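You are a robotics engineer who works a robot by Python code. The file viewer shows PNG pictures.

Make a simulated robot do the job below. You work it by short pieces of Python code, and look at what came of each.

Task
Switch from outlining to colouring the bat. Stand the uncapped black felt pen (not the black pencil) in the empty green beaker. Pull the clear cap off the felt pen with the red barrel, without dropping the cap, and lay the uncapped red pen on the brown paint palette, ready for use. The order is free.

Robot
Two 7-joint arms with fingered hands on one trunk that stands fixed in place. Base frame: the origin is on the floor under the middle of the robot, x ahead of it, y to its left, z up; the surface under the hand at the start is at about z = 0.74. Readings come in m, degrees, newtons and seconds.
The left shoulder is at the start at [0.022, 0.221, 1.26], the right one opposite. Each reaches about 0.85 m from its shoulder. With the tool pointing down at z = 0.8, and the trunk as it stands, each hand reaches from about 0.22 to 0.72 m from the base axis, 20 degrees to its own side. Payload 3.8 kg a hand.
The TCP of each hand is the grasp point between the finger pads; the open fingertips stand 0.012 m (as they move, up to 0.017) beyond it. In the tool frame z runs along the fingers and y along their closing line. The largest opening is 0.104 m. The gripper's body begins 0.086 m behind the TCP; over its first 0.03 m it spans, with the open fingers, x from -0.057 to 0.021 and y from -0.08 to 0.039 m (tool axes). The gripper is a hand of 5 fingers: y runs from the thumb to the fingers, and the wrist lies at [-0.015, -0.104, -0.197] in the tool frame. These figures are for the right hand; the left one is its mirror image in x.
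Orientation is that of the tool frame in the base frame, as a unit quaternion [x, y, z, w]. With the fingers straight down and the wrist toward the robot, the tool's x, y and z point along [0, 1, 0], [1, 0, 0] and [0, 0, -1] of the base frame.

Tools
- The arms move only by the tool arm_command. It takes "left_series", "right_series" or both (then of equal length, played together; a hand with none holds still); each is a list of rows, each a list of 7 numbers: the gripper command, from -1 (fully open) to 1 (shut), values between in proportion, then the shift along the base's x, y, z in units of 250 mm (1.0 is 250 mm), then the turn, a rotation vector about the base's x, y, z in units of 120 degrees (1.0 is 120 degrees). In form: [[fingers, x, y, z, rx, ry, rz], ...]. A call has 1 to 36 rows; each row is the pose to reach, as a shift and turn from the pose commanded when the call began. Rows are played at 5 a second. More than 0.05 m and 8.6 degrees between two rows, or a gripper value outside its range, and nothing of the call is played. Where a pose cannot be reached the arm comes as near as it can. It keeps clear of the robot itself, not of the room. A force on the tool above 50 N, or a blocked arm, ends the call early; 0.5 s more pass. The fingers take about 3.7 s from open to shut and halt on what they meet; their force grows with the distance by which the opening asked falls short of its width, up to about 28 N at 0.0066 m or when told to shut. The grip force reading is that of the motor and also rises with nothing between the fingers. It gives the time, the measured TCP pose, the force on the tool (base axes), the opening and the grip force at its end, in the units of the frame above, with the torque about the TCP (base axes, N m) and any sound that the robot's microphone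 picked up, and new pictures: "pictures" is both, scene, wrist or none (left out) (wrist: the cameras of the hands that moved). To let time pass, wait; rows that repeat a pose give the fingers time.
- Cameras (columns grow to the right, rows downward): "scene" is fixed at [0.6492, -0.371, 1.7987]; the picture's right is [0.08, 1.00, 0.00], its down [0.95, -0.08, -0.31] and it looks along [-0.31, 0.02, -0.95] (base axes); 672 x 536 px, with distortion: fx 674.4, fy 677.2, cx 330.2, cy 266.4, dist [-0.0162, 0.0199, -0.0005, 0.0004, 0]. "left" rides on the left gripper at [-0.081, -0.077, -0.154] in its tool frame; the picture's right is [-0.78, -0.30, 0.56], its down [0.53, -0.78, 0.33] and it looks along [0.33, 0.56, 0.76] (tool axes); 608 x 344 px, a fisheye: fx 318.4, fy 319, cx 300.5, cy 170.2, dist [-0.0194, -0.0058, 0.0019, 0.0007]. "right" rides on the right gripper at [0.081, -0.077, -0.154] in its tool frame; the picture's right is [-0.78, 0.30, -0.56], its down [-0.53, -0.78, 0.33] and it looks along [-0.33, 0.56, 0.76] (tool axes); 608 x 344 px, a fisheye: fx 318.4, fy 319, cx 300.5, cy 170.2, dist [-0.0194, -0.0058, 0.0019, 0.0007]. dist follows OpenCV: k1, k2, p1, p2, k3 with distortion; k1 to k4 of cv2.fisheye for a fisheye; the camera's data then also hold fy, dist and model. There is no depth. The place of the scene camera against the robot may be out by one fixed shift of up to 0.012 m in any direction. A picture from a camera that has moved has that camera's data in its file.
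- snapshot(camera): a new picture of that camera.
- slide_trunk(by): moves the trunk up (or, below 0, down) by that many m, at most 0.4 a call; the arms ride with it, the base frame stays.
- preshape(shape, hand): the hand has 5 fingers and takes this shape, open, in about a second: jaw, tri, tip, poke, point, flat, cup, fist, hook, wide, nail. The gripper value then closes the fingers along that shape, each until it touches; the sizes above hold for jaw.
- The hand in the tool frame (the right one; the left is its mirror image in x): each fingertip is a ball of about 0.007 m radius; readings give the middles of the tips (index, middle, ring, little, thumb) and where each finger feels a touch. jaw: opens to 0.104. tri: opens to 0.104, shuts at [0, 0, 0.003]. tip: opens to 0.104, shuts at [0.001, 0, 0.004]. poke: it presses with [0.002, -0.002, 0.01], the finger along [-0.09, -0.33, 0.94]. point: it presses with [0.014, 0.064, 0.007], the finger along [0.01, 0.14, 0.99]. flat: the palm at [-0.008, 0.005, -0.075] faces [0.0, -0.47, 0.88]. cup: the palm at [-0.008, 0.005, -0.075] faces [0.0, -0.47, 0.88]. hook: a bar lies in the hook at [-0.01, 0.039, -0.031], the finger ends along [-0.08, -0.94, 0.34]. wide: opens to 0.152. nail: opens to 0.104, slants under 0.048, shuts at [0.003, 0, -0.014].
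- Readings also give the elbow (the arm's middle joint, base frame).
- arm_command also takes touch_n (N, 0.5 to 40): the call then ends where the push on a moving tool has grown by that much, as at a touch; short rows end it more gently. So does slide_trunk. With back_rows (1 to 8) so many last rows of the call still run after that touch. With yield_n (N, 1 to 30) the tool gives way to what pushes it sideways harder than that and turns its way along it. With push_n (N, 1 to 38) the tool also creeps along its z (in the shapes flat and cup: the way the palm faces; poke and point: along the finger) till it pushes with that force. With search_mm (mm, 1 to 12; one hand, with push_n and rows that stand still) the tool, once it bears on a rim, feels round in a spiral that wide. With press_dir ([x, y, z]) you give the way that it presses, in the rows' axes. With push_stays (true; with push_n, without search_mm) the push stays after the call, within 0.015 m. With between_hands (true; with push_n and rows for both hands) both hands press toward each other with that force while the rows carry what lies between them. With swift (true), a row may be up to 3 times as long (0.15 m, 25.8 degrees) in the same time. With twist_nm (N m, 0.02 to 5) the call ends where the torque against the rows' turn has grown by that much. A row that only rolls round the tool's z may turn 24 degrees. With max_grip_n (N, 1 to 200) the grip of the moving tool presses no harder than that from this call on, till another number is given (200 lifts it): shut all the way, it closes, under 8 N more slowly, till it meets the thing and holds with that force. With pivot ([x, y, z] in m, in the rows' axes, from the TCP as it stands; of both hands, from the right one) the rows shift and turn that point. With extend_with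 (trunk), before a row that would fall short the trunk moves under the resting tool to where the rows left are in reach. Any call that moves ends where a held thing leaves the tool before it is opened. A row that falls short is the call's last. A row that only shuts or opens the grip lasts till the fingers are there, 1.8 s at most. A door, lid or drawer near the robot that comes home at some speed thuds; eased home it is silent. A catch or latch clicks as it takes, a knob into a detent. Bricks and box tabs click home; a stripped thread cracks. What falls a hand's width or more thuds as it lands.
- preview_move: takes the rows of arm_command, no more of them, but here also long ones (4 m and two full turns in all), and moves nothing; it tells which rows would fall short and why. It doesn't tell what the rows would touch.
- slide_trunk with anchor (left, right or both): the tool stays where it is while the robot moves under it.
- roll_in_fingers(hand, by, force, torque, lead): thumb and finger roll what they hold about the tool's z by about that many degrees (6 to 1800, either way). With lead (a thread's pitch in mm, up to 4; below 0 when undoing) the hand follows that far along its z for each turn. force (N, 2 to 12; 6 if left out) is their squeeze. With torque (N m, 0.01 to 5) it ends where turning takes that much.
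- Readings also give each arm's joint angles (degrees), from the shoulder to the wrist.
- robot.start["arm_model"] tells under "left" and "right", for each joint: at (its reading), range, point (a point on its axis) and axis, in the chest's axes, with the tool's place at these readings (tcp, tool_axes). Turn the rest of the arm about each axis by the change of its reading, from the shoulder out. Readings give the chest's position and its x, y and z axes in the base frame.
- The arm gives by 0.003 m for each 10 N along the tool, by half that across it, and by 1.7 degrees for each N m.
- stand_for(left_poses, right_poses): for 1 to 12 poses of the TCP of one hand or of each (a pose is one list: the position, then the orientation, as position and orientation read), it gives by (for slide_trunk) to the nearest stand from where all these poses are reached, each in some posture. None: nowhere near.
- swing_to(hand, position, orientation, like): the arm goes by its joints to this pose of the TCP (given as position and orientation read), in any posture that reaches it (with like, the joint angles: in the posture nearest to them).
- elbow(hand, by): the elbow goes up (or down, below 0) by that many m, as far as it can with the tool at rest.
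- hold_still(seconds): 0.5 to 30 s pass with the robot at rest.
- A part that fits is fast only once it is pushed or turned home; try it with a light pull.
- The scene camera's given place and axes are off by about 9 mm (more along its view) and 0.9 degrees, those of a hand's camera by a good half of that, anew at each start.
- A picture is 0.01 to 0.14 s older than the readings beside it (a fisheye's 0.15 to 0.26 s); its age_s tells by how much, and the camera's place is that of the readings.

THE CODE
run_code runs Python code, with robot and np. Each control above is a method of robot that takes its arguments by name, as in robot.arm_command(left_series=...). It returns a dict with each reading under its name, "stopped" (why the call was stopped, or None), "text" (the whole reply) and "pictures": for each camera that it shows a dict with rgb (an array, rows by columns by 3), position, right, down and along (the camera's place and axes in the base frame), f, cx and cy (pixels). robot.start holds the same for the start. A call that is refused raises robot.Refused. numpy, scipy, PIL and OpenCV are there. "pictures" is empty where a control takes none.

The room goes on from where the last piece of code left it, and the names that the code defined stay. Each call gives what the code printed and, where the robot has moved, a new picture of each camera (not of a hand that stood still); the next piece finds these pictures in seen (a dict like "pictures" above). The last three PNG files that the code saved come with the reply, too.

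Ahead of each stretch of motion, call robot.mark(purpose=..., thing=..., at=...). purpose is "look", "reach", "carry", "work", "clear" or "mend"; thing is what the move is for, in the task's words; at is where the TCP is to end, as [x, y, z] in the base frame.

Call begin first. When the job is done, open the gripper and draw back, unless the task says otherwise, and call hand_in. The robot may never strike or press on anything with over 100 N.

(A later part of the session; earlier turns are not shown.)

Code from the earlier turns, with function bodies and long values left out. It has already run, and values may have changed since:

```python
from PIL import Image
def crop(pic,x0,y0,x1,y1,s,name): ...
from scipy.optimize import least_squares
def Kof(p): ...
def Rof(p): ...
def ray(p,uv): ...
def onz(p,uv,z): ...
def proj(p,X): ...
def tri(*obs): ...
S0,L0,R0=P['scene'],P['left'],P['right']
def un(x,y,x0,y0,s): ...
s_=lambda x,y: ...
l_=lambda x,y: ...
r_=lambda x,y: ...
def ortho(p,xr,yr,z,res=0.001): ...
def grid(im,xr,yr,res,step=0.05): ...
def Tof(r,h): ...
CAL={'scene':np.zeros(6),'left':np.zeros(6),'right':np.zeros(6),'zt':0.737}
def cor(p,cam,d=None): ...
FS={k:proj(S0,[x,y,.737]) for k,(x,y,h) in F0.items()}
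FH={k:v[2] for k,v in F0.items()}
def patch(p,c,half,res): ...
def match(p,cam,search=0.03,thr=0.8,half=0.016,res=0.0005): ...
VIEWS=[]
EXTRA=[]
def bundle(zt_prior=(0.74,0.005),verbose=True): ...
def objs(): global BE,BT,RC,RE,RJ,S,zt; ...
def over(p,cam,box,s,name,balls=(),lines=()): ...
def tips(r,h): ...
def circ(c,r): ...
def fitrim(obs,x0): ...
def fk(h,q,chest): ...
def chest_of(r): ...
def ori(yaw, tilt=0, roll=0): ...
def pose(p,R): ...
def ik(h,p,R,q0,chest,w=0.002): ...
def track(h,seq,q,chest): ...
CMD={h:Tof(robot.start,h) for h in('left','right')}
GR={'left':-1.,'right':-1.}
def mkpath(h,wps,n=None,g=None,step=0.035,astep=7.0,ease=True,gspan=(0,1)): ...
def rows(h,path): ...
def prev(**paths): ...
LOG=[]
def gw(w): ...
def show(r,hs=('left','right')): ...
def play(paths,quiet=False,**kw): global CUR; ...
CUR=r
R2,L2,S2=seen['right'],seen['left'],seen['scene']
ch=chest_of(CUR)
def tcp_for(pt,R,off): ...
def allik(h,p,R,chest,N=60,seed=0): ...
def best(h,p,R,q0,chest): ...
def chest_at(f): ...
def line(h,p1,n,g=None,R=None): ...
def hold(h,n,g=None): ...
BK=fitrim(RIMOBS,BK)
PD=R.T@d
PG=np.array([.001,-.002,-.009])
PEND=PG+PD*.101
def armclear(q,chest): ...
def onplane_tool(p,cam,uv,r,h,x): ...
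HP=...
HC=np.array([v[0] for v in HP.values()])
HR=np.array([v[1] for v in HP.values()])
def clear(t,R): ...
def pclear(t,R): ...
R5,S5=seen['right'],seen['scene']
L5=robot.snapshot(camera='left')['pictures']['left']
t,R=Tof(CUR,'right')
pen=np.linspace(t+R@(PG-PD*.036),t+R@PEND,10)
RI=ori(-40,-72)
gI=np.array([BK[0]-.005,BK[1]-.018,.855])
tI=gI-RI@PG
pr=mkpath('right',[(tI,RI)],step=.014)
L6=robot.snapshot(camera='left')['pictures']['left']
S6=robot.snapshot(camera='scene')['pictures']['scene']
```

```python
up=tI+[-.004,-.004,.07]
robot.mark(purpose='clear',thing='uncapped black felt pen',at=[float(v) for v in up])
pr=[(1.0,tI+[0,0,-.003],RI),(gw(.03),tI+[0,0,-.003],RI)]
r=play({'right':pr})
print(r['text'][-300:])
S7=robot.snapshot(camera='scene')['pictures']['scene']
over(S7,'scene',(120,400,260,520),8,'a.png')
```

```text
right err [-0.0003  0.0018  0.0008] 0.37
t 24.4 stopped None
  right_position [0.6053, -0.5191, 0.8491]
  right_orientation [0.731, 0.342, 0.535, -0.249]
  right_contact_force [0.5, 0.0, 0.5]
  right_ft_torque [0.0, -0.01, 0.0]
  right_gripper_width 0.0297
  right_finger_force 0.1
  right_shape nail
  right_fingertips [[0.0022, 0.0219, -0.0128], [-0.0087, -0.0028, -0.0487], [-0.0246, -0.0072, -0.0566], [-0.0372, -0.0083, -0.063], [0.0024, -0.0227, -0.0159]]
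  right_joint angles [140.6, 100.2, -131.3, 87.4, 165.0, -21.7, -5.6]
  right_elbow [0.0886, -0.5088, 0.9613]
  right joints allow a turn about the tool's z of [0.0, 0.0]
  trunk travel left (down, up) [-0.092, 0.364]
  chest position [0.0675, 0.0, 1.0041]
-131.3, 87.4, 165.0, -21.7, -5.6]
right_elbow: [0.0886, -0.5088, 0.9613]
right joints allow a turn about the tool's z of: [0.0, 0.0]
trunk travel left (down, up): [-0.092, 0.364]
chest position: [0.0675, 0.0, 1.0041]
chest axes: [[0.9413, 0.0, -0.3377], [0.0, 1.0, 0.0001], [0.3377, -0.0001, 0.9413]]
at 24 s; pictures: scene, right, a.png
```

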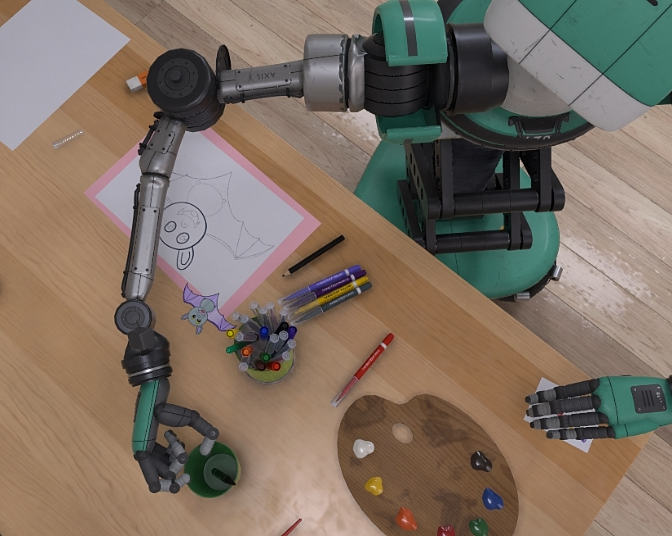

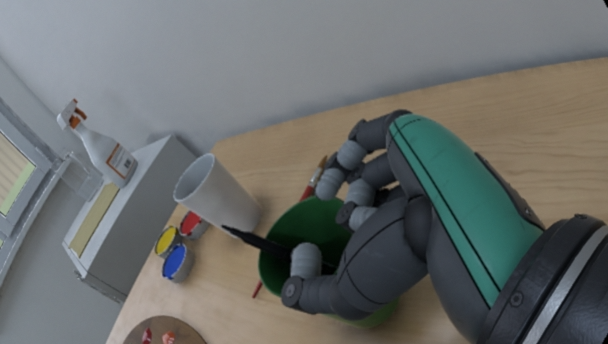

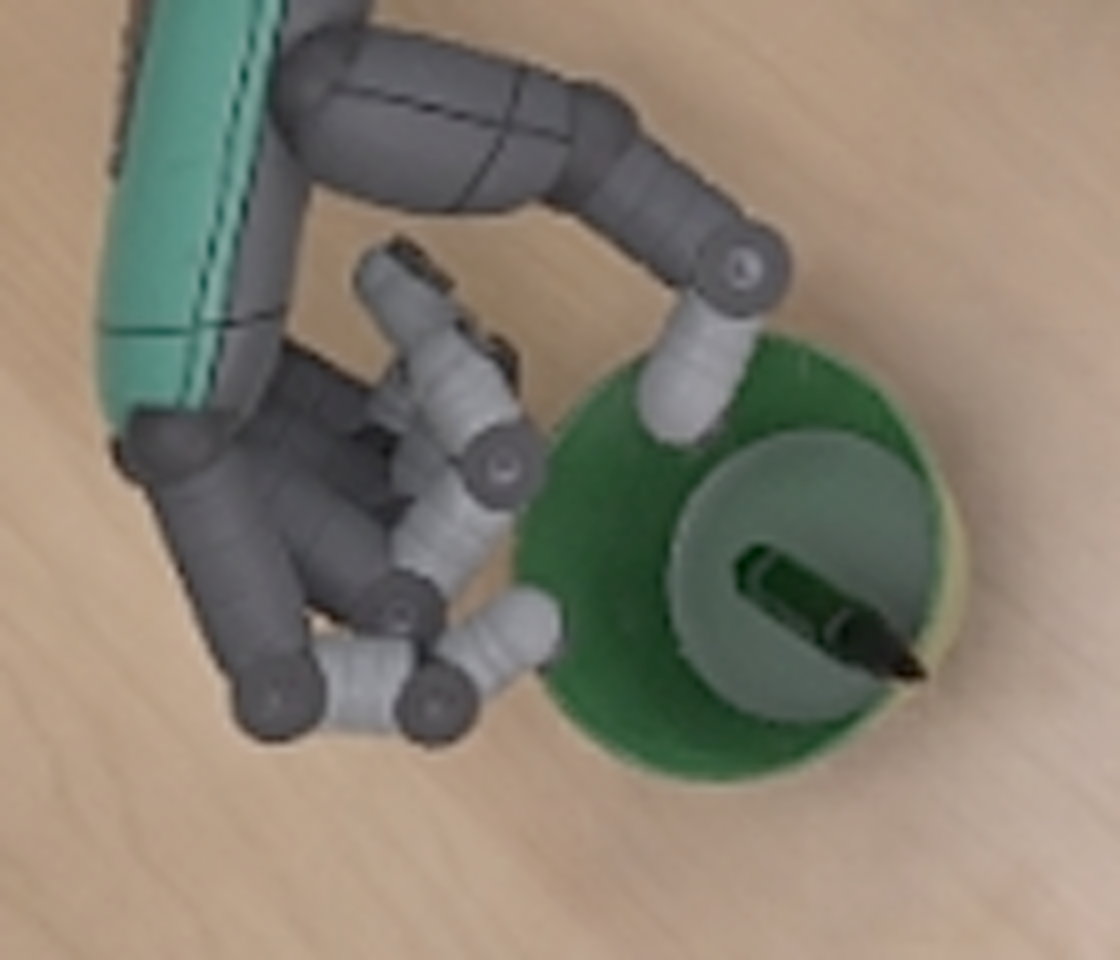

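```python
S=cor(S0,'scene')
TOPS=np.array([onz(S,s_(*a),.895) for a in [(585,662),(583,688),(568,625),(572,711),(541,613),(511,611),(475,633),(460,666),(458,698),(486,734),(552,733),(528,661)]]);print(TOPS)
OB=np.vstack([np.linspace(p_,[.44+.4*(p_[0]-.44),-.425+.4*(p_[1]+.425),.76],8) for p_ in TOPS])
def body(q,chest,h='right'):
    t,R,pts=fk(h,q,chest);m=np.array([1 if h=='right' else -1,1,1])
    B=[(p_,.033,'fore') for p_ in np.linspace(pts[3],pts[5],14)]+[(pts[5],.048,'wrist'),(pts[6],.04,'flange'),(pts[3],.06,'elbow')]
    B+=[(t+R@(m*np.array([x,y,z])),.018,'palm') for x in(-.04,-.015,.008) for y,z in((-.045,-.125),(-.02,-.112),(.0,-.1),(.025,-.085))]
    B+=[(t+R@(m*c),r_r,k) for k,c,r_r in zip(HP,HC,HR)]+[(t+R@(m*np.array([.085,-.082,-.162])),.025,'cam'),(t,.025,'tips'),(t+R@[0,-.035,-.085],.017,'thb')]
    return B
def obclear(q,chest):
    return min((round(float(np.min(np.linalg.norm(OB-c,axis=1))-r_r-.006),3),k) for c,r_r,k in body(q,chest))
rdir=(RC-RE)/np.linalg.norm(RC-RE);rn=np.cross([0,0,1],rdir)
gr=RE+rdir*.038;gr[2]=.74+.011;RR=ori(45)
RU=ori(-36,-62);up=np.array([.603,-.52,.925])
p1=mkpath('right',[(up,RU)],step=.022);prev(right=p1)
save=CMD['right'];CMD['right']=(up,RU)
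p2=mkpath('right',[([.575,-.46,.97],ori(-20,-42)),([.50,-.32,.94],ori(20,-8)),(gr+[.003,.006,.10],RR),(gr+[0,0,.035],RR)],g=gw(.03))
CMD['right']=save
prev(right=p1+p2)
q=np.array(CUR['right_joint angles'])
for g,p_,R_ in p1+p2+[(1,gr,RR)]:
    q,e=ik('right',p_,R_,q,ch);print(q.round(0),round(e,4),p_,obclear(q,ch),fk('right',q,ch)[2][3])
```

```text
[[ 0.4346 -0.384   0.895 ]
 [ 0.4524 -0.3865  0.895 ]
 [ 0.4077 -0.3939  0.895 ]
 [ 0.4675 -0.3949  0.895 ]
 [ 0.3977 -0.412   0.895 ]
 [ 0.3946 -0.4326  0.895 ]
 [ 0.4082 -0.4579  0.895 ]
 [ 0.4304 -0.469   0.895 ]
 [ 0.4524 -0.4712  0.895 ]
 [ 0.4783 -0.4534  0.895 ]
 [ 0.4812 -0.4092  0.895 ]
 [ 0.4307 -0.4227  0.895 ]]
every row is in reach
right fingertips at the last pose, as now bent (base frame): [[0.614, -0.541, 0.933], [0.572, -0.555, 0.94], [0.56, -0.566, 0.93], [0.553, -0.574, 0.922], [0.577, -0.516, 0.934]]
every row is in reach
right fingertips at the last pose, as now bent (base frame): [[0.457, -0.24, 0.8], [0.446, -0.266, 0.835], [0.455, -0.279, 0.843], [0.463, -0.289, 0.849], [0.425, -0.272, 0.801]]
[ 140.  100. -128.   87.  157.  -23.    2.] 0.0 [ 0.6053 -0.5208  0.8579] (0.074, 'flange') [ 0.0904 -0.5126  0.9612]
[ 136.  100. -121.   88.  146.  -26.   12.] 0.0 [ 0.6046 -0.5206  0.877 ] (0.077, 'flange') [ 0.09   -0.513   0.9661]
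[ 135.   99. -115.   88.  137.  -30.   20.] 0.0 [ 0.604  -0.5203  0.8962] (0.083, 'thIP') [ 0.0913 -0.5134  0.9703]
[ 134.   99. -111.   87.  130.  -34.   26.] 0.0 [ 0.6033 -0.5201  0.9154] (0.087, 'thIP') [ 0.0945 -0.5138  0.9742]
[ 134.   98. -109.   87.  127.  -36.   28.] 0.0 [ 0.603 -0.52   0.925] (0.091, 'thIP') [ 0.0968 -0.514   0.9764]
[ 134.   98. -108.   87.  126.  -37.   28.] 0.0 [ 0.6021 -0.5179  0.9273] (0.09, 'thIP') [ 0.0973 -0.5141  0.9771]
[ 134.   98. -106.   87.  123.  -40.   29.] 0.0 [ 0.5993 -0.5117  0.9344] (0.089, 'thIP') [ 0.099  -0.5142  0.9789]
[ 135.   97. -103.   88.  120.  -45.   30.] 0.0 [ 0.5946 -0.5012  0.9457] (0.089, 'thIP') [ 0.1029 -0.5143  0.982 ]
[ 136.   95. -101.   88.  116.  -52.   31.] 0.0 [ 0.5876 -0.4862  0.9594] (0.09, 'thIP') [ 0.1097 -0.5144  0.9869]
[137.  93. -98.  89. 112. -58.  30.] 0.0 [ 0.5791 -0.4684  0.9688] (0.092, 'thIP') [ 0.118  -0.5142  0.9925]
[137.  92. -97.  91. 111. -62.  28.] 0.0 [ 0.5701 -0.45    0.9698] (0.087, 'tips') [ 0.1218 -0.514   0.9954]
[137.  92. -96.  94. 110. -65.  24.] 0.0 [ 0.5607 -0.4308  0.9684] (0.079, 'tips') [ 0.1228 -0.5139  0.9965]
[137.  92. -95.  98. 109. -67.  21.] 0.0 [ 0.5509 -0.411   0.9658] (0.068, 'tips') [ 0.1241 -0.5138  0.9976]
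[137.  91. -94. 101. 107. -69.  18.] 0.0 [ 0.5407 -0.3908  0.9619] (0.06, 'tips') [ 0.1258 -0.5136  0.9989]
[137.  91. -94. 105. 106. -70.  16.] 0.0 [ 0.5299 -0.3705  0.9569] (0.057, 'tips') [ 0.128  -0.5134  1.0004]
[137.  90. -93. 109. 105. -72.  14.] 0.0 [ 0.5185 -0.3502  0.9509] (0.057, 'tips') [ 0.1308 -0.5131  1.0021]
[137.  90. -93. 113. 104. -73.  12.] 0.0 [ 0.5065 -0.3301  0.9439] (0.059, 'tips') [ 0.1343 -0.5127  1.0041]
[137.  90. -93. 117. 103. -73.   9.] 0.0 [ 0.4928 -0.3094  0.9343] (0.065, 'tips') [ 0.134  -0.5128  1.0037]
[135.  91. -94. 123. 104. -71.   5.] 0.0 [ 0.4749 -0.2851  0.9144] (0.073, 'thIP') [ 0.1265 -0.5136  0.9988]
[133.  93. -95. 129. 103. -68.   1.] 0.0 [ 0.4585 -0.2643  0.8888] (0.082, 'litDIP') [ 0.1191 -0.5141  0.9938]
[131.  94. -98. 132. 101. -64.  -5.] 0.0 [ 0.447  -0.2517  0.858 ] (0.085, 'thMCP') [ 0.1134 -0.5144  0.9895]
[ 128.   96. -101.  134.   98.  -60.   -8.] 0.0 [ 0.4442 -0.2516  0.827 ] (0.068, 'palm') [ 0.1069 -0.5144  0.9854]
[ 126.   97. -103.  134.   96.  -57.   -9.] 0.0 [ 0.4432 -0.2537  0.8041] (0.052, 'flange') [ 0.1024 -0.5144  0.9829]
[ 124.   97. -104.  134.   95.  -55.  -10.] 0.0 [ 0.443  -0.2561  0.7905] (0.042, 'flange') [ 0.1001 -0.5143  0.9818]
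[ 124.   97. -105.  134.   94.  -54.  -10.] 0.0 [ 0.443  -0.2572  0.786 ] (0.039, 'flange') [ 0.0993 -0.5143  0.9816]
[ 120.   97. -108.  133.   90.  -48.  -11.] 0.0 [ 0.443  -0.2572  0.751 ] (0.026, 'wrist') [ 0.1012 -0.5143  0.9806]
at 24 s; pictures: scene
```

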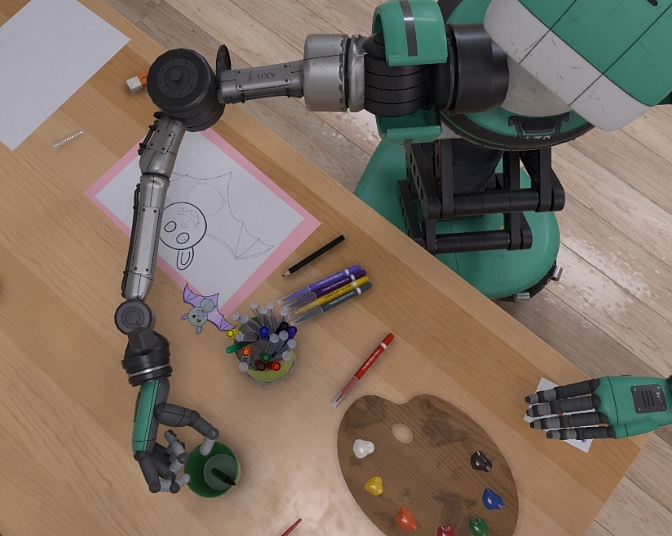

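```python
robot.mark(purpose='clear',thing='uncapped black felt pen',at=[float(v) for v in up])
r=play({'right':p1},quiet=True);print(r['right_joint angles'],r['right_elbow'])
assert not r['stopped']
robot.mark(purpose='reach',thing='felt pen with the red barrel',at=[float(v) for v in gr])
r=robot.preshape(shape='tri',hand='right');show(r,('right',));GR['right']=-1.
p2=mkpath('right',[([.585,-.46,.97],ori(-20,-42)),([.515,-.315,.94],ori(20,-8)),(gr+[.005,.006,.105],RR),(gr+[0,0,.045],RR)],g=gw(.028),gspan=(0,.6))
r=play({'right':p2},max_grip_n=12)
L8=robot.snapshot(camera='left')['pictures']['left']
over(L8,'left',(280,0,608,200),4,'b.png')
print(obclear(CUR['right_joint angles'],chest_of(CUR)))
```

```text
right err [ 0.0007  0.0009 -0.0006] 0.38
[127.7, 98.2, -103.6, 87.2, 129.0, -35.2, 26.5] [0.0951, -0.5113, 0.9811]
t 26.8 stopped None
  right_position [0.6036, -0.5191, 0.9245]
  right_orientation [0.762, 0.391, 0.461, -0.233]
  right_contact_force [-0.5, -0.4, 0.2]
  right_ft_torque [0.0, -0.01, 0.0]
  right_gripper_width 0.0994
  right_finger_force 0.0
  right_shape tri
  right_fingertips [[0.0079, 0.0536, 0.0043], [-0.0097, 0.0552, 0.0039], [-0.0247, -0.0068, -0.0555], [-0.0375, -0.0089, -0.0622], [0.0016, -0.0596, 0.0021]]
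  right_joint angles [127.8, 98.2, -103.7, 87.2, 129.2, -35.1, 26.4]
  right_elbow [0.0951, -0.5113, 0.9811]
  trunk travel left (down, up) [-0.092, 0.364]
  chest position [0.0675, 0.0, 1.0041]
right err [0.0008 0.0021 0.0004] 0.35
t 31.3 stopped None
  right_position [0.4438, -0.2551, 0.7964]
  right_orientation [0.382, 0.924, 0.003, 0.0]
  right_contact_force [-1.2, -0.7, 1.0]
  right_ft_torque [-0.02, 0.0, -0.02]
  right_gripper_width 0.0297
  right_finger_force 0.1
  right_shape tri
  right_fingertips [[0.0094, 0.0212, 0.0044], [-0.009, 0.0206, 0.0042], [-0.0247, -0.0068, -0.0555], [-0.0374, -0.0078, -0.0618], [-0.0005, -0.0216, 0.0027]]
  right_joint angles [121.1, 97.3, -99.9, 134.1, 96.0, -55.0, -10.0]
  right_elbow [0.0982, -0.514, 0.9844]
  right joints allow a turn about the tool's z of [30.0, -180.0]
  trunk travel left (down, up) [-0.092, 0.364]
  chest position [0.0689, 0.0007, 1.0031]
(0.047, 'flange')
at 31 s; pictures: scene, right, b.png
```

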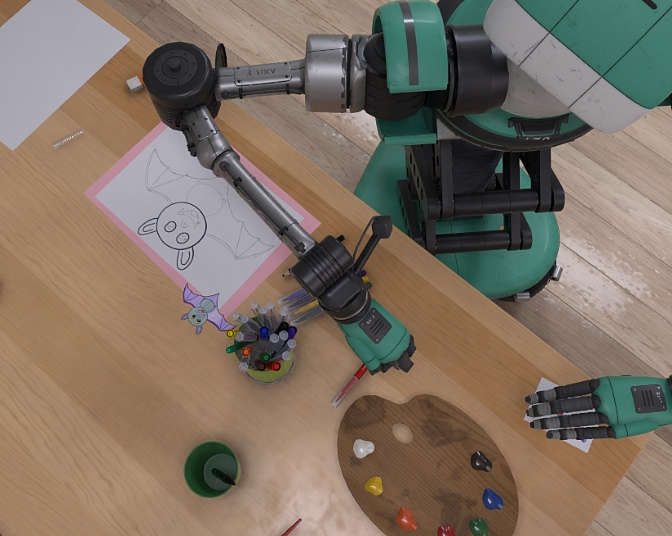

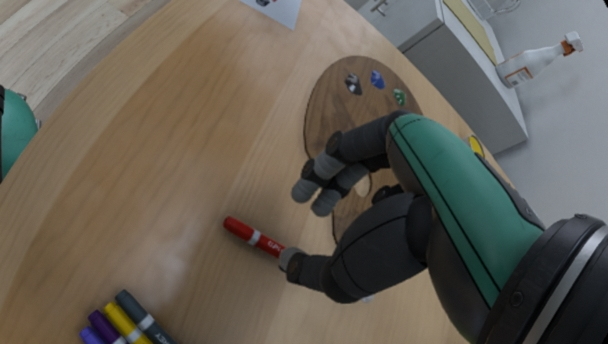

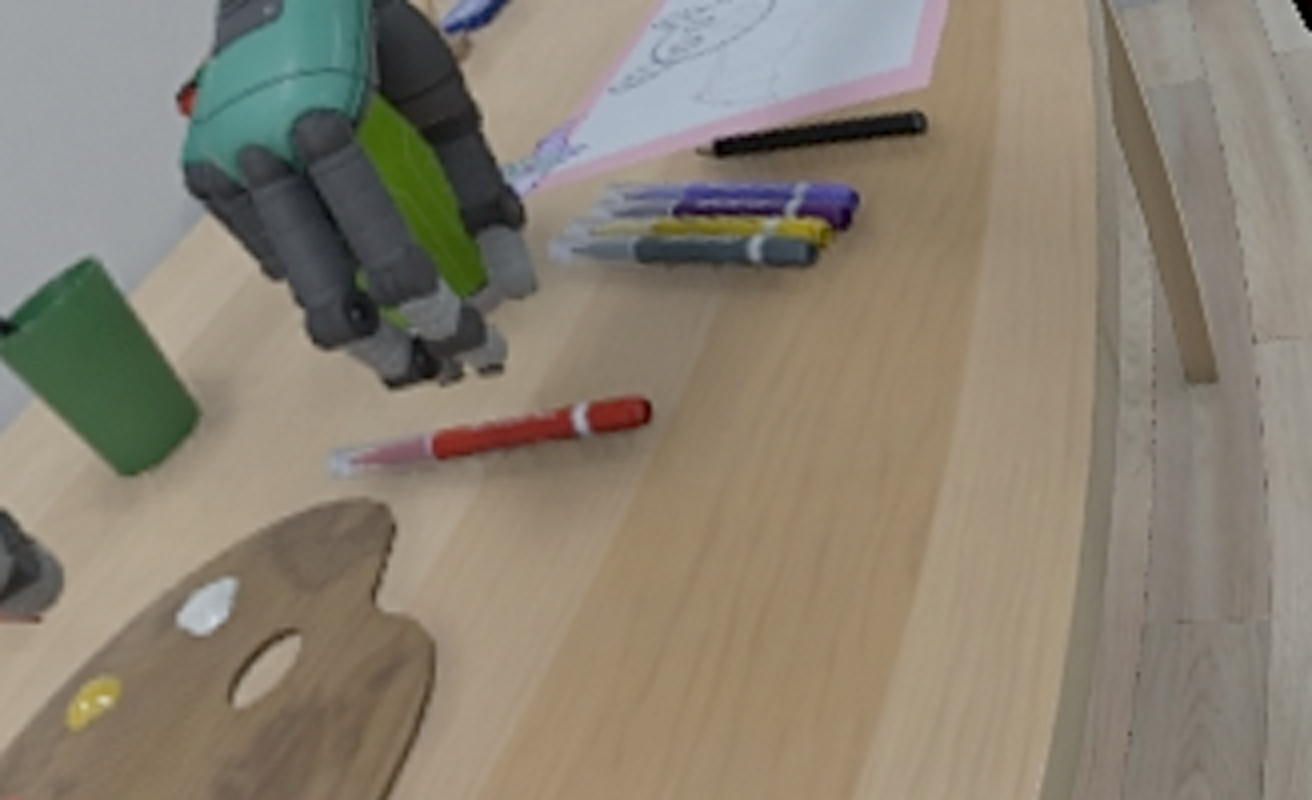

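```python
R8=robot.snapshot(camera='right')['pictures']['right']
m={k:v for k,v in match(R8,'right',search=.008,thr=.8).items() if k.startswith('card') or k in('black','blue','rring')};print(m);VIEWS.append(('right',R8,m))
VD={}
def bundle(zt_prior=(0.74,0.001)):
    keys=list(FS);nk=len(keys);nv=len(VIEWS)
    def f(x):
        d={'scene':x[:6],'left':x[6:12],'right':x[12:18]};zt=x[18];vd=x[19+2*nk:].reshape(nv,6)
        S=cor(S0,'scene',d['scene']); r=[]
        X={k:onz(S,FS[k]+x[19+2*i:21+2*i],zt+FH[k]) for i,k in enumerate(keys)}
        for (cam,p,m),v in zip(VIEWS,vd):
            if not m: continue
            q=cor(p,cam,d[cam]+v); ks=list(m)
            e=np.atleast_2d(proj(q,[X[k] for k in ks]))-np.array([m[k][0] for k in ks])
            r+=list((e/np.array([0.4 if FH[k]==0 else 1.2 for k in ks])[:,None]).ravel())
        for cam,p,Xw,uv,s in EXTRA: r+=list((proj(cor(p,cam,d[cam]),Xw)-uv)/s)
        f.n=len(r)
        r+=list(x[19:19+2*nk]/0.2)+list((vd/np.r_[[.0006]*3,[np.radians(.1)]*3]).ravel())
        r+=list(x[:3]/np.array([.008,.008,.01]))+list(x[3:6]/np.radians(.6))
        for o in (6,12): r+=list(x[o:o+3]/.003)+list(x[o+3:o+6]/np.radians(.33))
        r.append((zt-zt_prior[0])/zt_prior[1])
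        return np.array(r)
    x0=np.r_[CAL['scene'],CAL['left'],CAL['right'],CAL['zt'],np.zeros(2*nk+6*nv)]
    s=least_squares(f,x0,loss='soft_l1',f_scale=2.0,x_scale=np.r_[np.full(19,.005),np.ones(2*nk),np.full(6*nv,.001)])
    x=s.x;CAL.update(scene=x[:6],left=x[6:12],right=x[12:18],zt=x[18])
    for c in('scene','left','right'): print(c,CAL[c][:3]*1000,np.degrees(CAL[c][3:]))
    print('zt',CAL['zt'],'rms',np.sqrt(np.mean(s.fun[:f.n]**2)));print(x[19+2*nk:].reshape(nv,6)*1000)
# the right fingertips as the scene camera saw them over the beaker
r5=[a for a in LOG if abs(a['t']-20.5)<.05][0];r7=[a for a in LOG if abs(a['t']-24.4)<.05][0]
EXTRA+= [('scene',S5,tips(r5,'right')[0],np.array(un(600,540,90,385,7)),1.),('scene',S5,tips(r5,'right')[4],np.array(un(640,432,90,385,7)),1.),
         ('scene',S7,tips(r7,'right')[0],np.array(un(530,620,120,400,8)),1.),('scene',S7,tips(r7,'right')[4],np.array(un(685,390,120,400,8)),1.)]
bundle();objs()
xr=(0.39,0.55);yr=(-0.37,-0.21)
Image.fromarray(np.hstack([grid(ortho(cor(p,c),xr,yr,zt+.0053,.00033),xr,yr,.00033,.02) for p,c in((S0,'scene'),(R8,'right'),(L2,'left'))])).save('c.png')
over(R8,'right',(200,110,420,330),5,'a.png',[(c,.007) for c in tips(CUR,'right')[[0,1,4]]],[np.linspace(RE,RC,20)])
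```

```text
{}
scene [10.5087  7.7166  3.0532] [0.6677 0.5996 0.0042]
left [-0.7699  2.5974 -1.5111] [-0.8866 -0.1383 -0.4305]
right [-1.4756  1.5617 -2.0999] [0.0281 0.1867 0.087 ]
zt 0.739444117470768 rms 0.6701107810328192
[[ 0.17   -0.2335 -0.0935  2.6776  1.7588  1.7039]
 [ 0.1565 -0.1626 -0.5382  0.7389  0.2171  1.2691]
 [-0.5074  0.742   0.2362 -0.9598 -0.7654 -1.4952]
 [-0.134  -0.0096  0.123  -0.1976 -0.4188  0.0685]
 [-0.3521 -0.9857 -0.0759  1.3027 -0.3942 -1.0343]
 [ 0.2106 -0.2123 -0.3049  0.1581  1.2739  0.5839]
 [ 0.4027  0.1337 -0.0185 -3.4339 -1.4108 -1.4075]
 [ 0.      0.      0.      0.      0.      0.    ]]
black tip [ 0.2009 -0.5951  0.7449] end [ 0.2986 -0.6919  0.7449] 0.1375985382072598 0.08997547988914531 -44.76395531667708
red end [ 0.4185 -0.2316  0.7449] cap [ 0.5227 -0.3359  0.7449] 0.1474472763771 0.09149216675425156 -45.026476988292366
at 31 s; pictures: c.png, a.png
```

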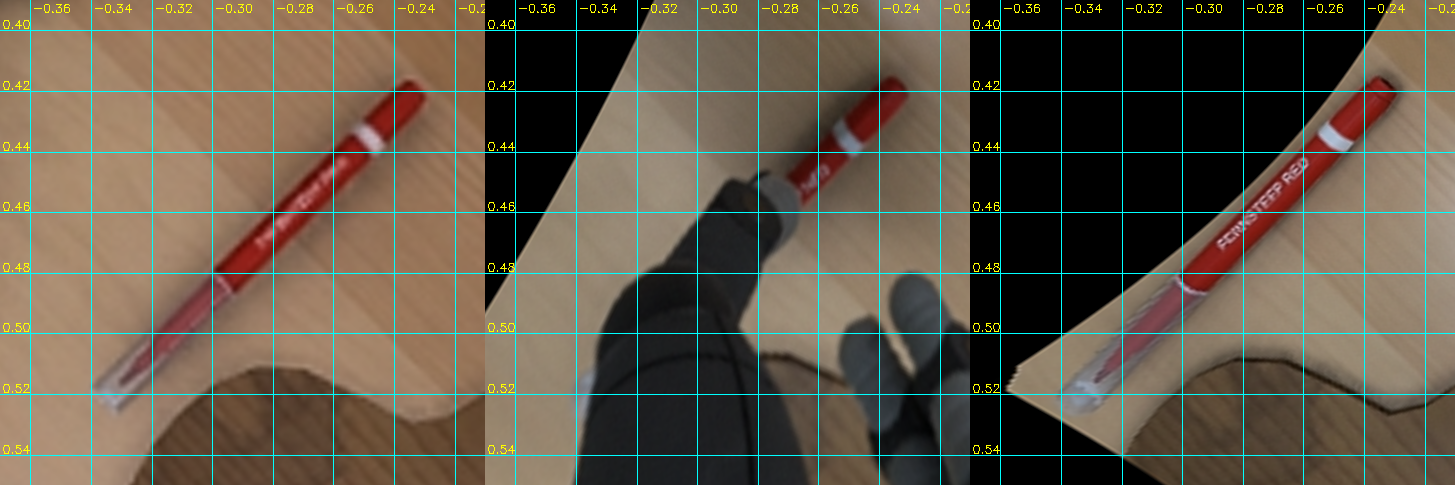

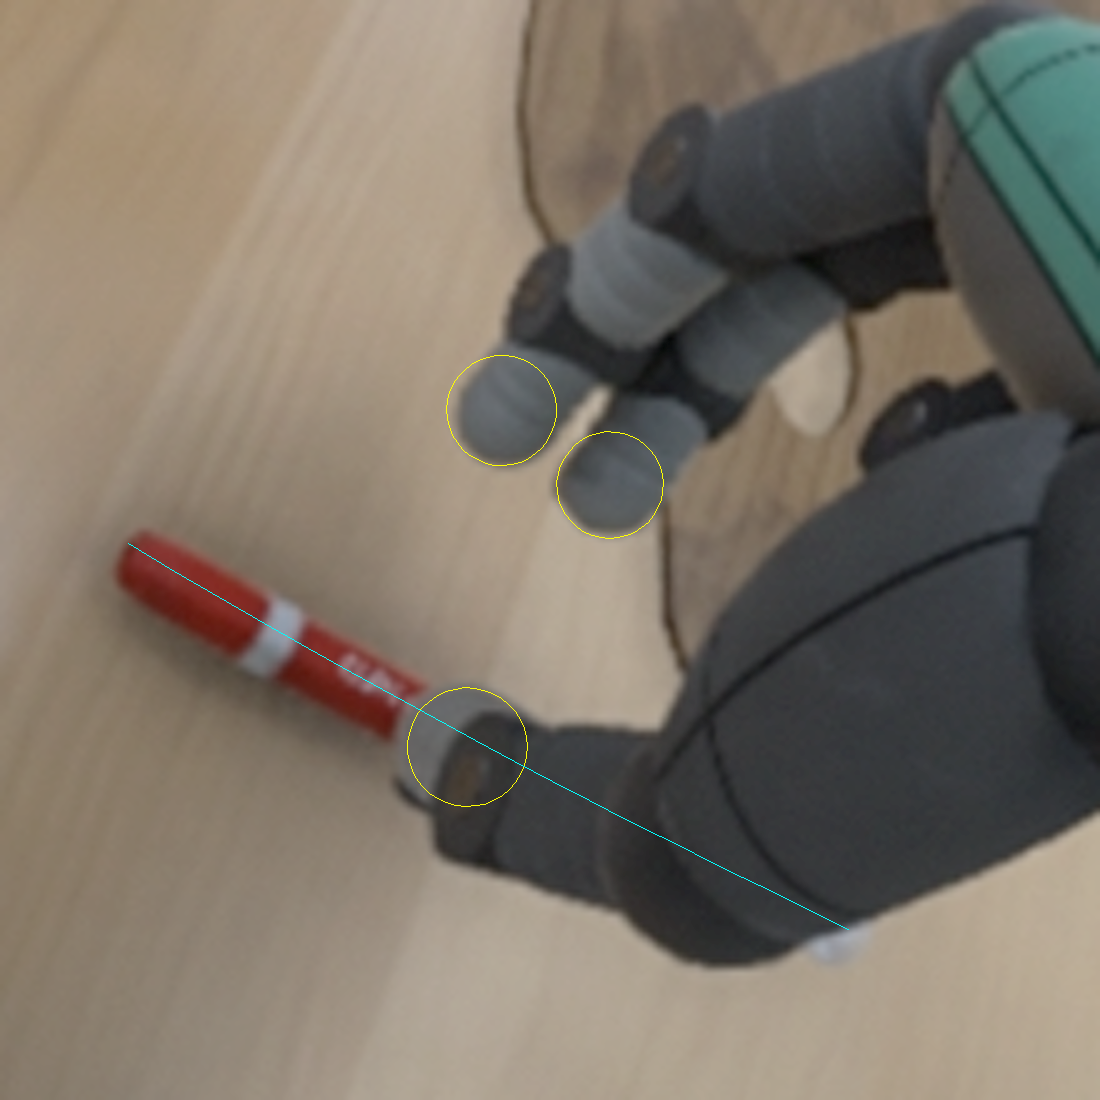

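```python
gr=np.array([.4450,-.2612,.751])
pr=mkpath('right',[(gr+[0,0,.02],RR),(gr+[0,0,.005],RR)],n=4,g=gw(.022),ease=False)+[(gw(.022),gr+[0,0,.003-.0015*i],RR) for i in range(7)]
r=play({'right':pr},touch_n=2.5)
print(tips(r,'right')[[0,1,4]],obclear(CUR['right_joint angles'],chest_of(CUR)))
L9=robot.snapshot(camera='left')['pictures']['left']
over(L9,'left',(340,40,480,140),8,'b.png')
```

```text
right resync [-0.0006  0.0003  0.0076] 0.2677777145612408
t 34.4 stopped stopped in row 9 (right hand): the force on the tool changed by as much as was asked; the commanded pose now lies on the row's line, as far along as the tool got
  right_position [0.4444, -0.2609, 0.7526]
  right_orientation [0.382, 0.924, 0.002, -0.001]
  right_contact_force [0.3, 1.0, 0.3]
  right_ft_torque [-0.02, 0.03, -0.01]
  right_gripper_width 0.0215
  right_finger_force 0.0
  right_shape tri
  right_fingertips [[0.0086, 0.018, 0.0043], [-0.0089, 0.0189, 0.0039], [-0.0253, -0.0066, -0.0559], [-0.0374, -0.0078, -0.0618], [0.0, -0.019, 0.003]]
  right_touch [None, None, None, None, [0.0036, -0.0208, 0.0116]]
  right_joint angles [115.7, 96.9, -103.3, 132.6, 91.8, -48.3, -12.1]
  right_elbow [0.0994, -0.5138, 0.9835]
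  right joints allow a turn about the tool's z of [30.0, -180.0]
  trunk travel left (down, up) [-0.091, 0.366]
  chest position [0.0689, 0.0008, 1.003]
  stopped in row 9 (right hand) the force on the tool changed by as much as was asked; the commanded pose now lies on the row's line, as far along as the tool got
[[ 0.451  -0.2421  0.7484]
 [ 0.464  -0.2538  0.7487]
 [ 0.431  -0.2743  0.7495]] (0.024, 'flange')
at 34 s; pictures: scene, right, b.png
```

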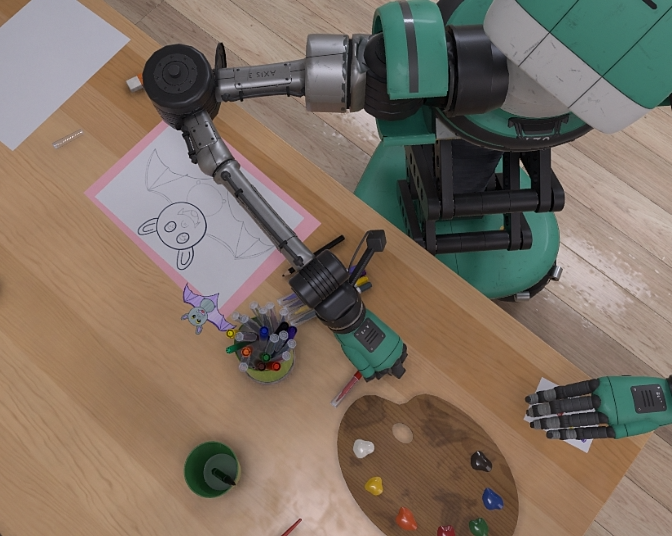

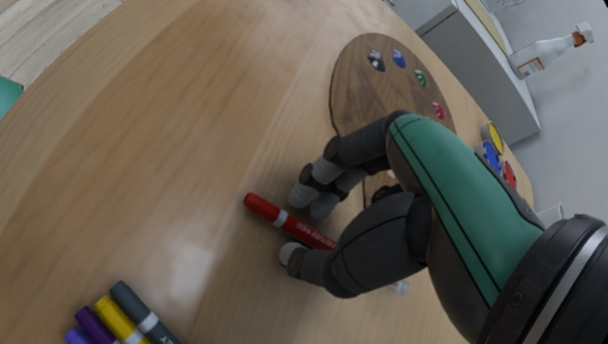

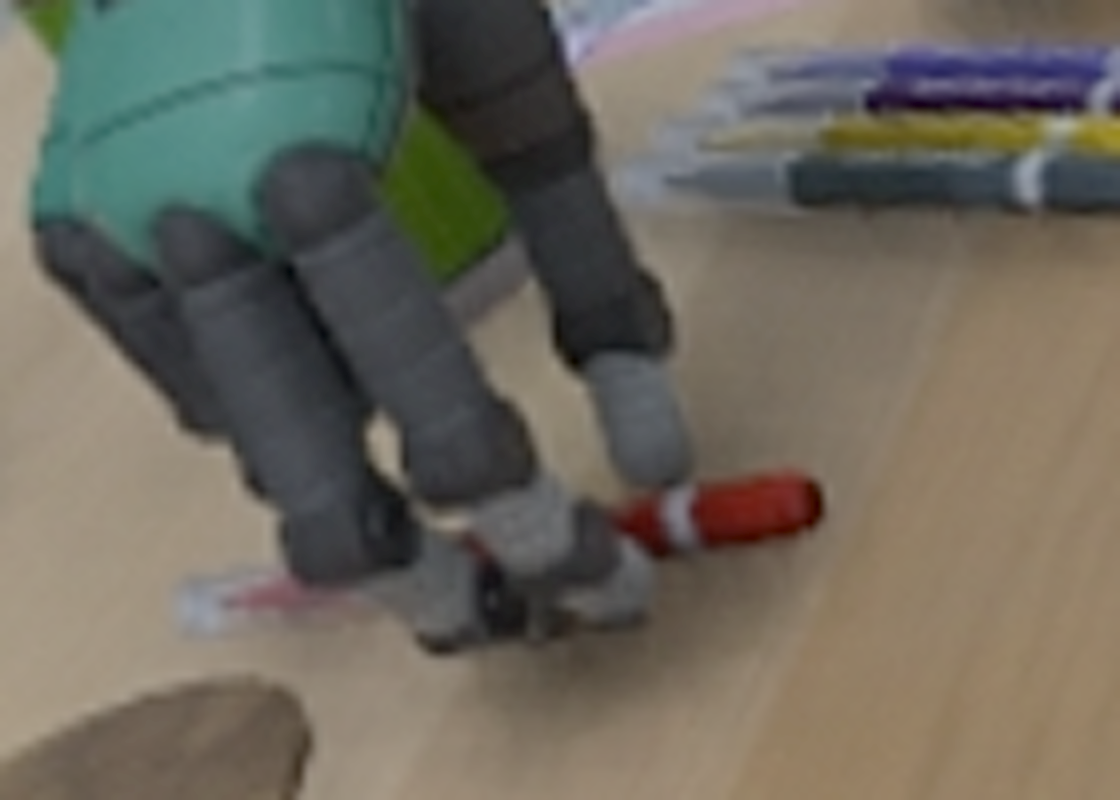

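```python
r=play({'right':hold('right',1)+hold('right',2,1.0)},max_grip_n=12,push_n=2.5,press_dir=[0,0,-1])
L9=robot.snapshot(camera='left')['pictures']['left']
over(L9,'left',(340,40,480,140),8,'b.png')
R9=robot.snapshot(camera='right')['pictures']['right']
over(R9,'right',(220,140,430,310),5,'a.png')
```

```text
right resync [ 0.0011 -0.0009  0.0009] 0.1935179221213859
t 36.2 stopped None
  right_position [0.4455, -0.2618, 0.7535]
  right_orientation [0.383, 0.924, 0.003, 0.0]
  right_contact_force [-0.6, -1.2, 4.2]
  right_mean force [-0.28, -0.1, 2.66]
  right_ft_torque [0.02, 0.04, -0.04]
  right_gripper_width 0.0005
  right_finger_force 4.7
  right_shape tri
  right_fingertips [[0.0085, 0.0072, 0.0047], [-0.0089, 0.0072, 0.003], [-0.0251, -0.0071, -0.0601], [-0.0357, -0.0078, -0.0649], [-0.0003, -0.0119, 0.0045]]
  right_touch [[0.0087, 0.0028, 0.0066], [-0.009, 0.0022, 0.0059], None, None, [0.0001, -0.0064, 0.0052]]
  right_joint angles [115.7, 97.0, -103.3, 132.6, 91.9, -48.3, -12.2]
  right_elbow [0.0994, -0.5138, 0.9835]
  right joints allow a turn about the tool's z of [30.0, -180.0]
  trunk travel left (down, up) [-0.091, 0.366]
  chest position [0.0687, 0.0008, 1.0031]
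at 36 s; pictures: scene, right, b.png, a.png
```

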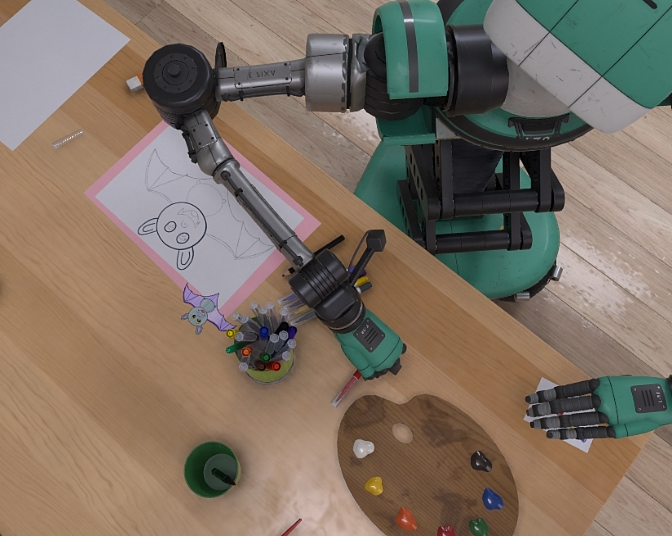

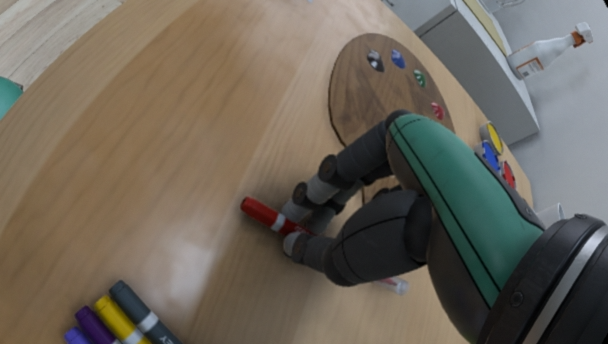

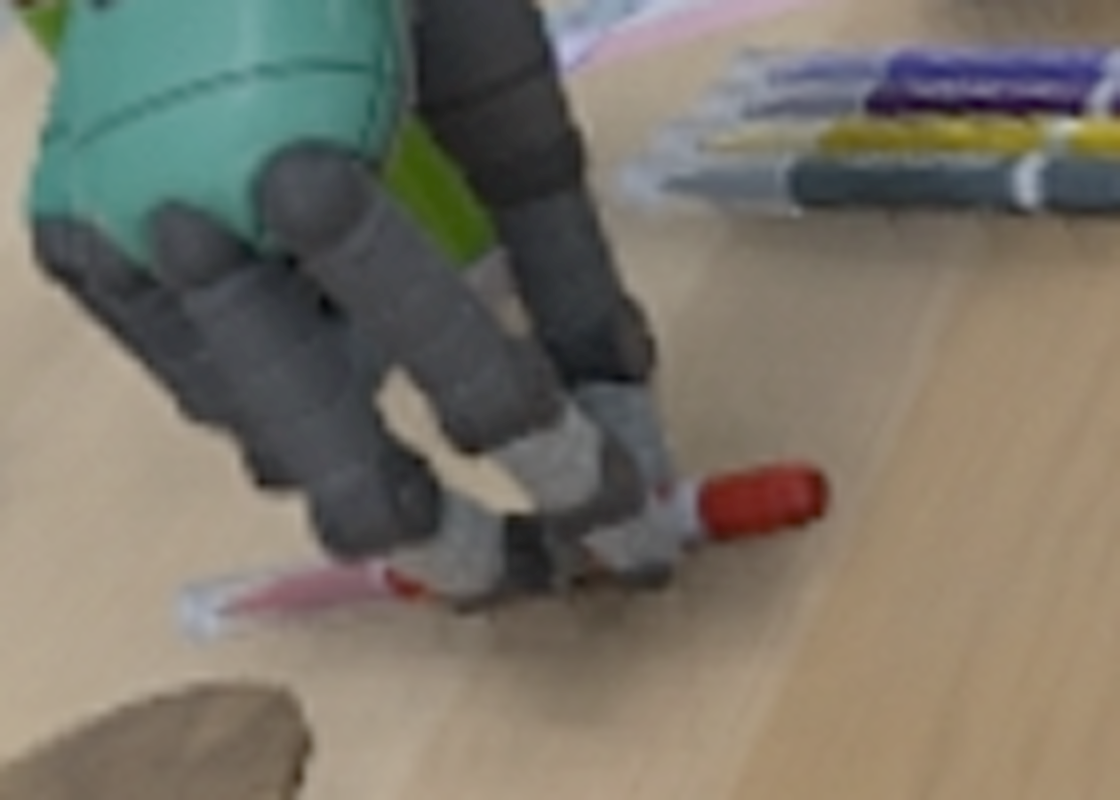

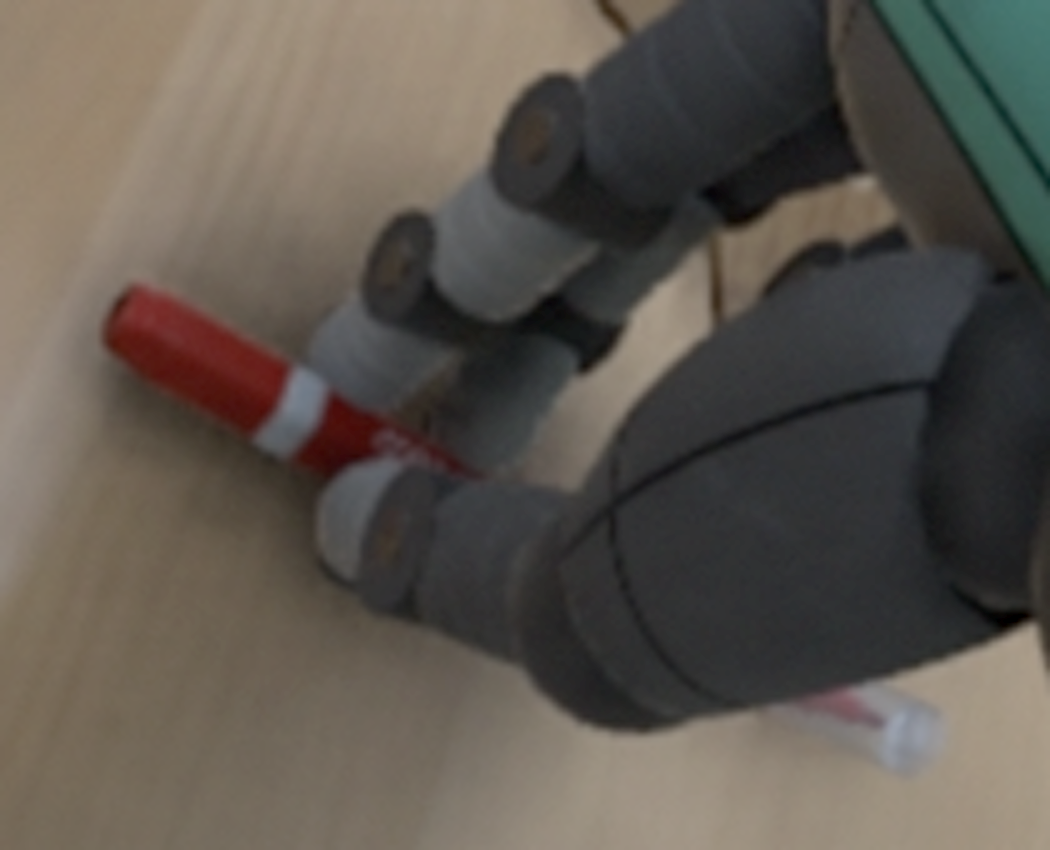

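```python
MR=np.array([.46,-.205,.792]);RM=ori(90)
p0=CMD['right'][0]
pr=mkpath('right',[(p0+[0,.002,.025],CMD['right'][1]),(MR,RM)],step=.012,astep=5);print(len(pr))
ML=np.array([.546,-.207,.786]);RL=ori(-90,0,35)
pl=mkpath('left',[(ML-RL[:,2]*.05,RL),(ML,RL)],n=len(pr),g=gw(.03))
prev(right=pr,left=pl)
q=np.array(CUR['right_joint angles']);ch=chest_of(CUR)
for g,p_,R_ in pr:
    q,e=ik('right',p_,R_,q,ch);print(q.round(0),round(e,4),p_,obclear(q,ch),fk('right',q,ch)[2][3])
ql,e=ik('left',ML,RL,np.array(CUR['left_joint angles']),ch);print(ql,e)
print(sorted((round(float(np.linalg.norm(a[0]-b[0])-a[1]-b[1]),3),a[2],b[2]) for a in body(q,ch) for b in body(ql,ch,'left'))[:5])
xr=(0.40,0.80);yr=(-0.36,0.04)
Image.fromarray(grid(ortho(cor(L0,'left'),xr,yr,.744,.0004),xr,yr,.0004,.05)).save('c.png')
```

```text
13
every row is in reach
left fingertips at the last pose, as now bent (base frame): [[0.541, -0.256, 0.815], [0.558, -0.257, 0.815], [0.575, -0.255, 0.818], [0.59, -0.242, 0.832], [0.547, -0.159, 0.749]]
right fingertips at the last pose, as now bent (base frame): [[0.451, -0.197, 0.786], [0.469, -0.197, 0.788], [0.484, -0.211, 0.851], [0.495, -0.212, 0.856], [0.46, -0.216, 0.787]]
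[ 116.   97. -103.  132.   92.  -49.  -13.] 0.0 [ 0.4455 -0.2618  0.756 ] (0.022, 'flange') [ 0.0991 -0.5135  0.9826]
[ 116.   97. -102.  133.   93.  -50.  -12.] 0.0 [ 0.4455 -0.2615  0.7633] (0.025, 'flange') [ 0.0985 -0.5135  0.9829]
[ 117.   97. -101.  133.   94.  -52.  -12.] 0.0 [ 0.4455 -0.2605  0.7752] (0.03, 'flange') [ 0.0985 -0.5135  0.9835]
[ 118.   96. -100.  132.   98.  -53.  -17.] 0.0 [ 0.4456 -0.2583  0.7809] (0.031, 'flange') [ 0.1034 -0.5136  0.9844]
[ 118.   95. -100.  130.  103.  -54.  -24.] 0.0 [ 0.4462 -0.2552  0.7837] (0.03, 'flange') [ 0.1115 -0.5136  0.9856]
[ 118.   93. -100.  128.  107.  -56.  -30.] 0.0 [ 0.4472 -0.2509  0.7861] (0.032, 'flange') [ 0.1215 -0.5133  0.9872]
[118.  90. -99. 126. 110. -58. -36.] 0.0 [ 0.4486 -0.2454  0.788 ] (0.035, 'flange') [ 0.1331 -0.5124  0.9891]
[118.  88. -99. 124. 113. -59. -41.] 0.0 [ 0.4504 -0.2387  0.7896] (0.041, 'flange') [ 0.1462 -0.5109  0.9911]
[118.  85. -99. 122. 116. -61. -46.] 0.0 [ 0.4526 -0.231   0.7907] (0.049, 'flange') [ 0.1606 -0.5086  0.9932]
[118.  82. -99. 120. 118. -63. -50.] 0.0 [ 0.4551 -0.2222  0.7915] (0.056, 'wrist') [ 0.176  -0.5052  0.9952]
[117.  79. -98. 118. 120. -65. -54.] 0.0 [ 0.4577 -0.2131  0.7919] (0.063, 'fore') [ 0.1912 -0.501   0.9968]
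[117.  77. -98. 117. 121. -66. -56.] 0.0 [ 0.4594 -0.2071  0.792 ] (0.063, 'fore') [ 0.201  -0.4978  0.9977]
[117.  76. -98. 116. 121. -66. -57.] 0.0 [ 0.46  -0.205  0.792] (0.063, 'fore') [ 0.2043 -0.4967  0.9979]
[ 65.8306   1.9236 -45.0653  77.8815  85.2305 -56.7735 -50.7475] 3.8013270951593795e-06
[(0.002, 'litMCP', 'palm'), (0.003, 'palm', 'palm'), (0.006, 'litM', 'palm'), (0.013, 'palm', 'palm'), (0.015, 'palm', 'palm')]
at 36 s; pictures: scene, c.png
```

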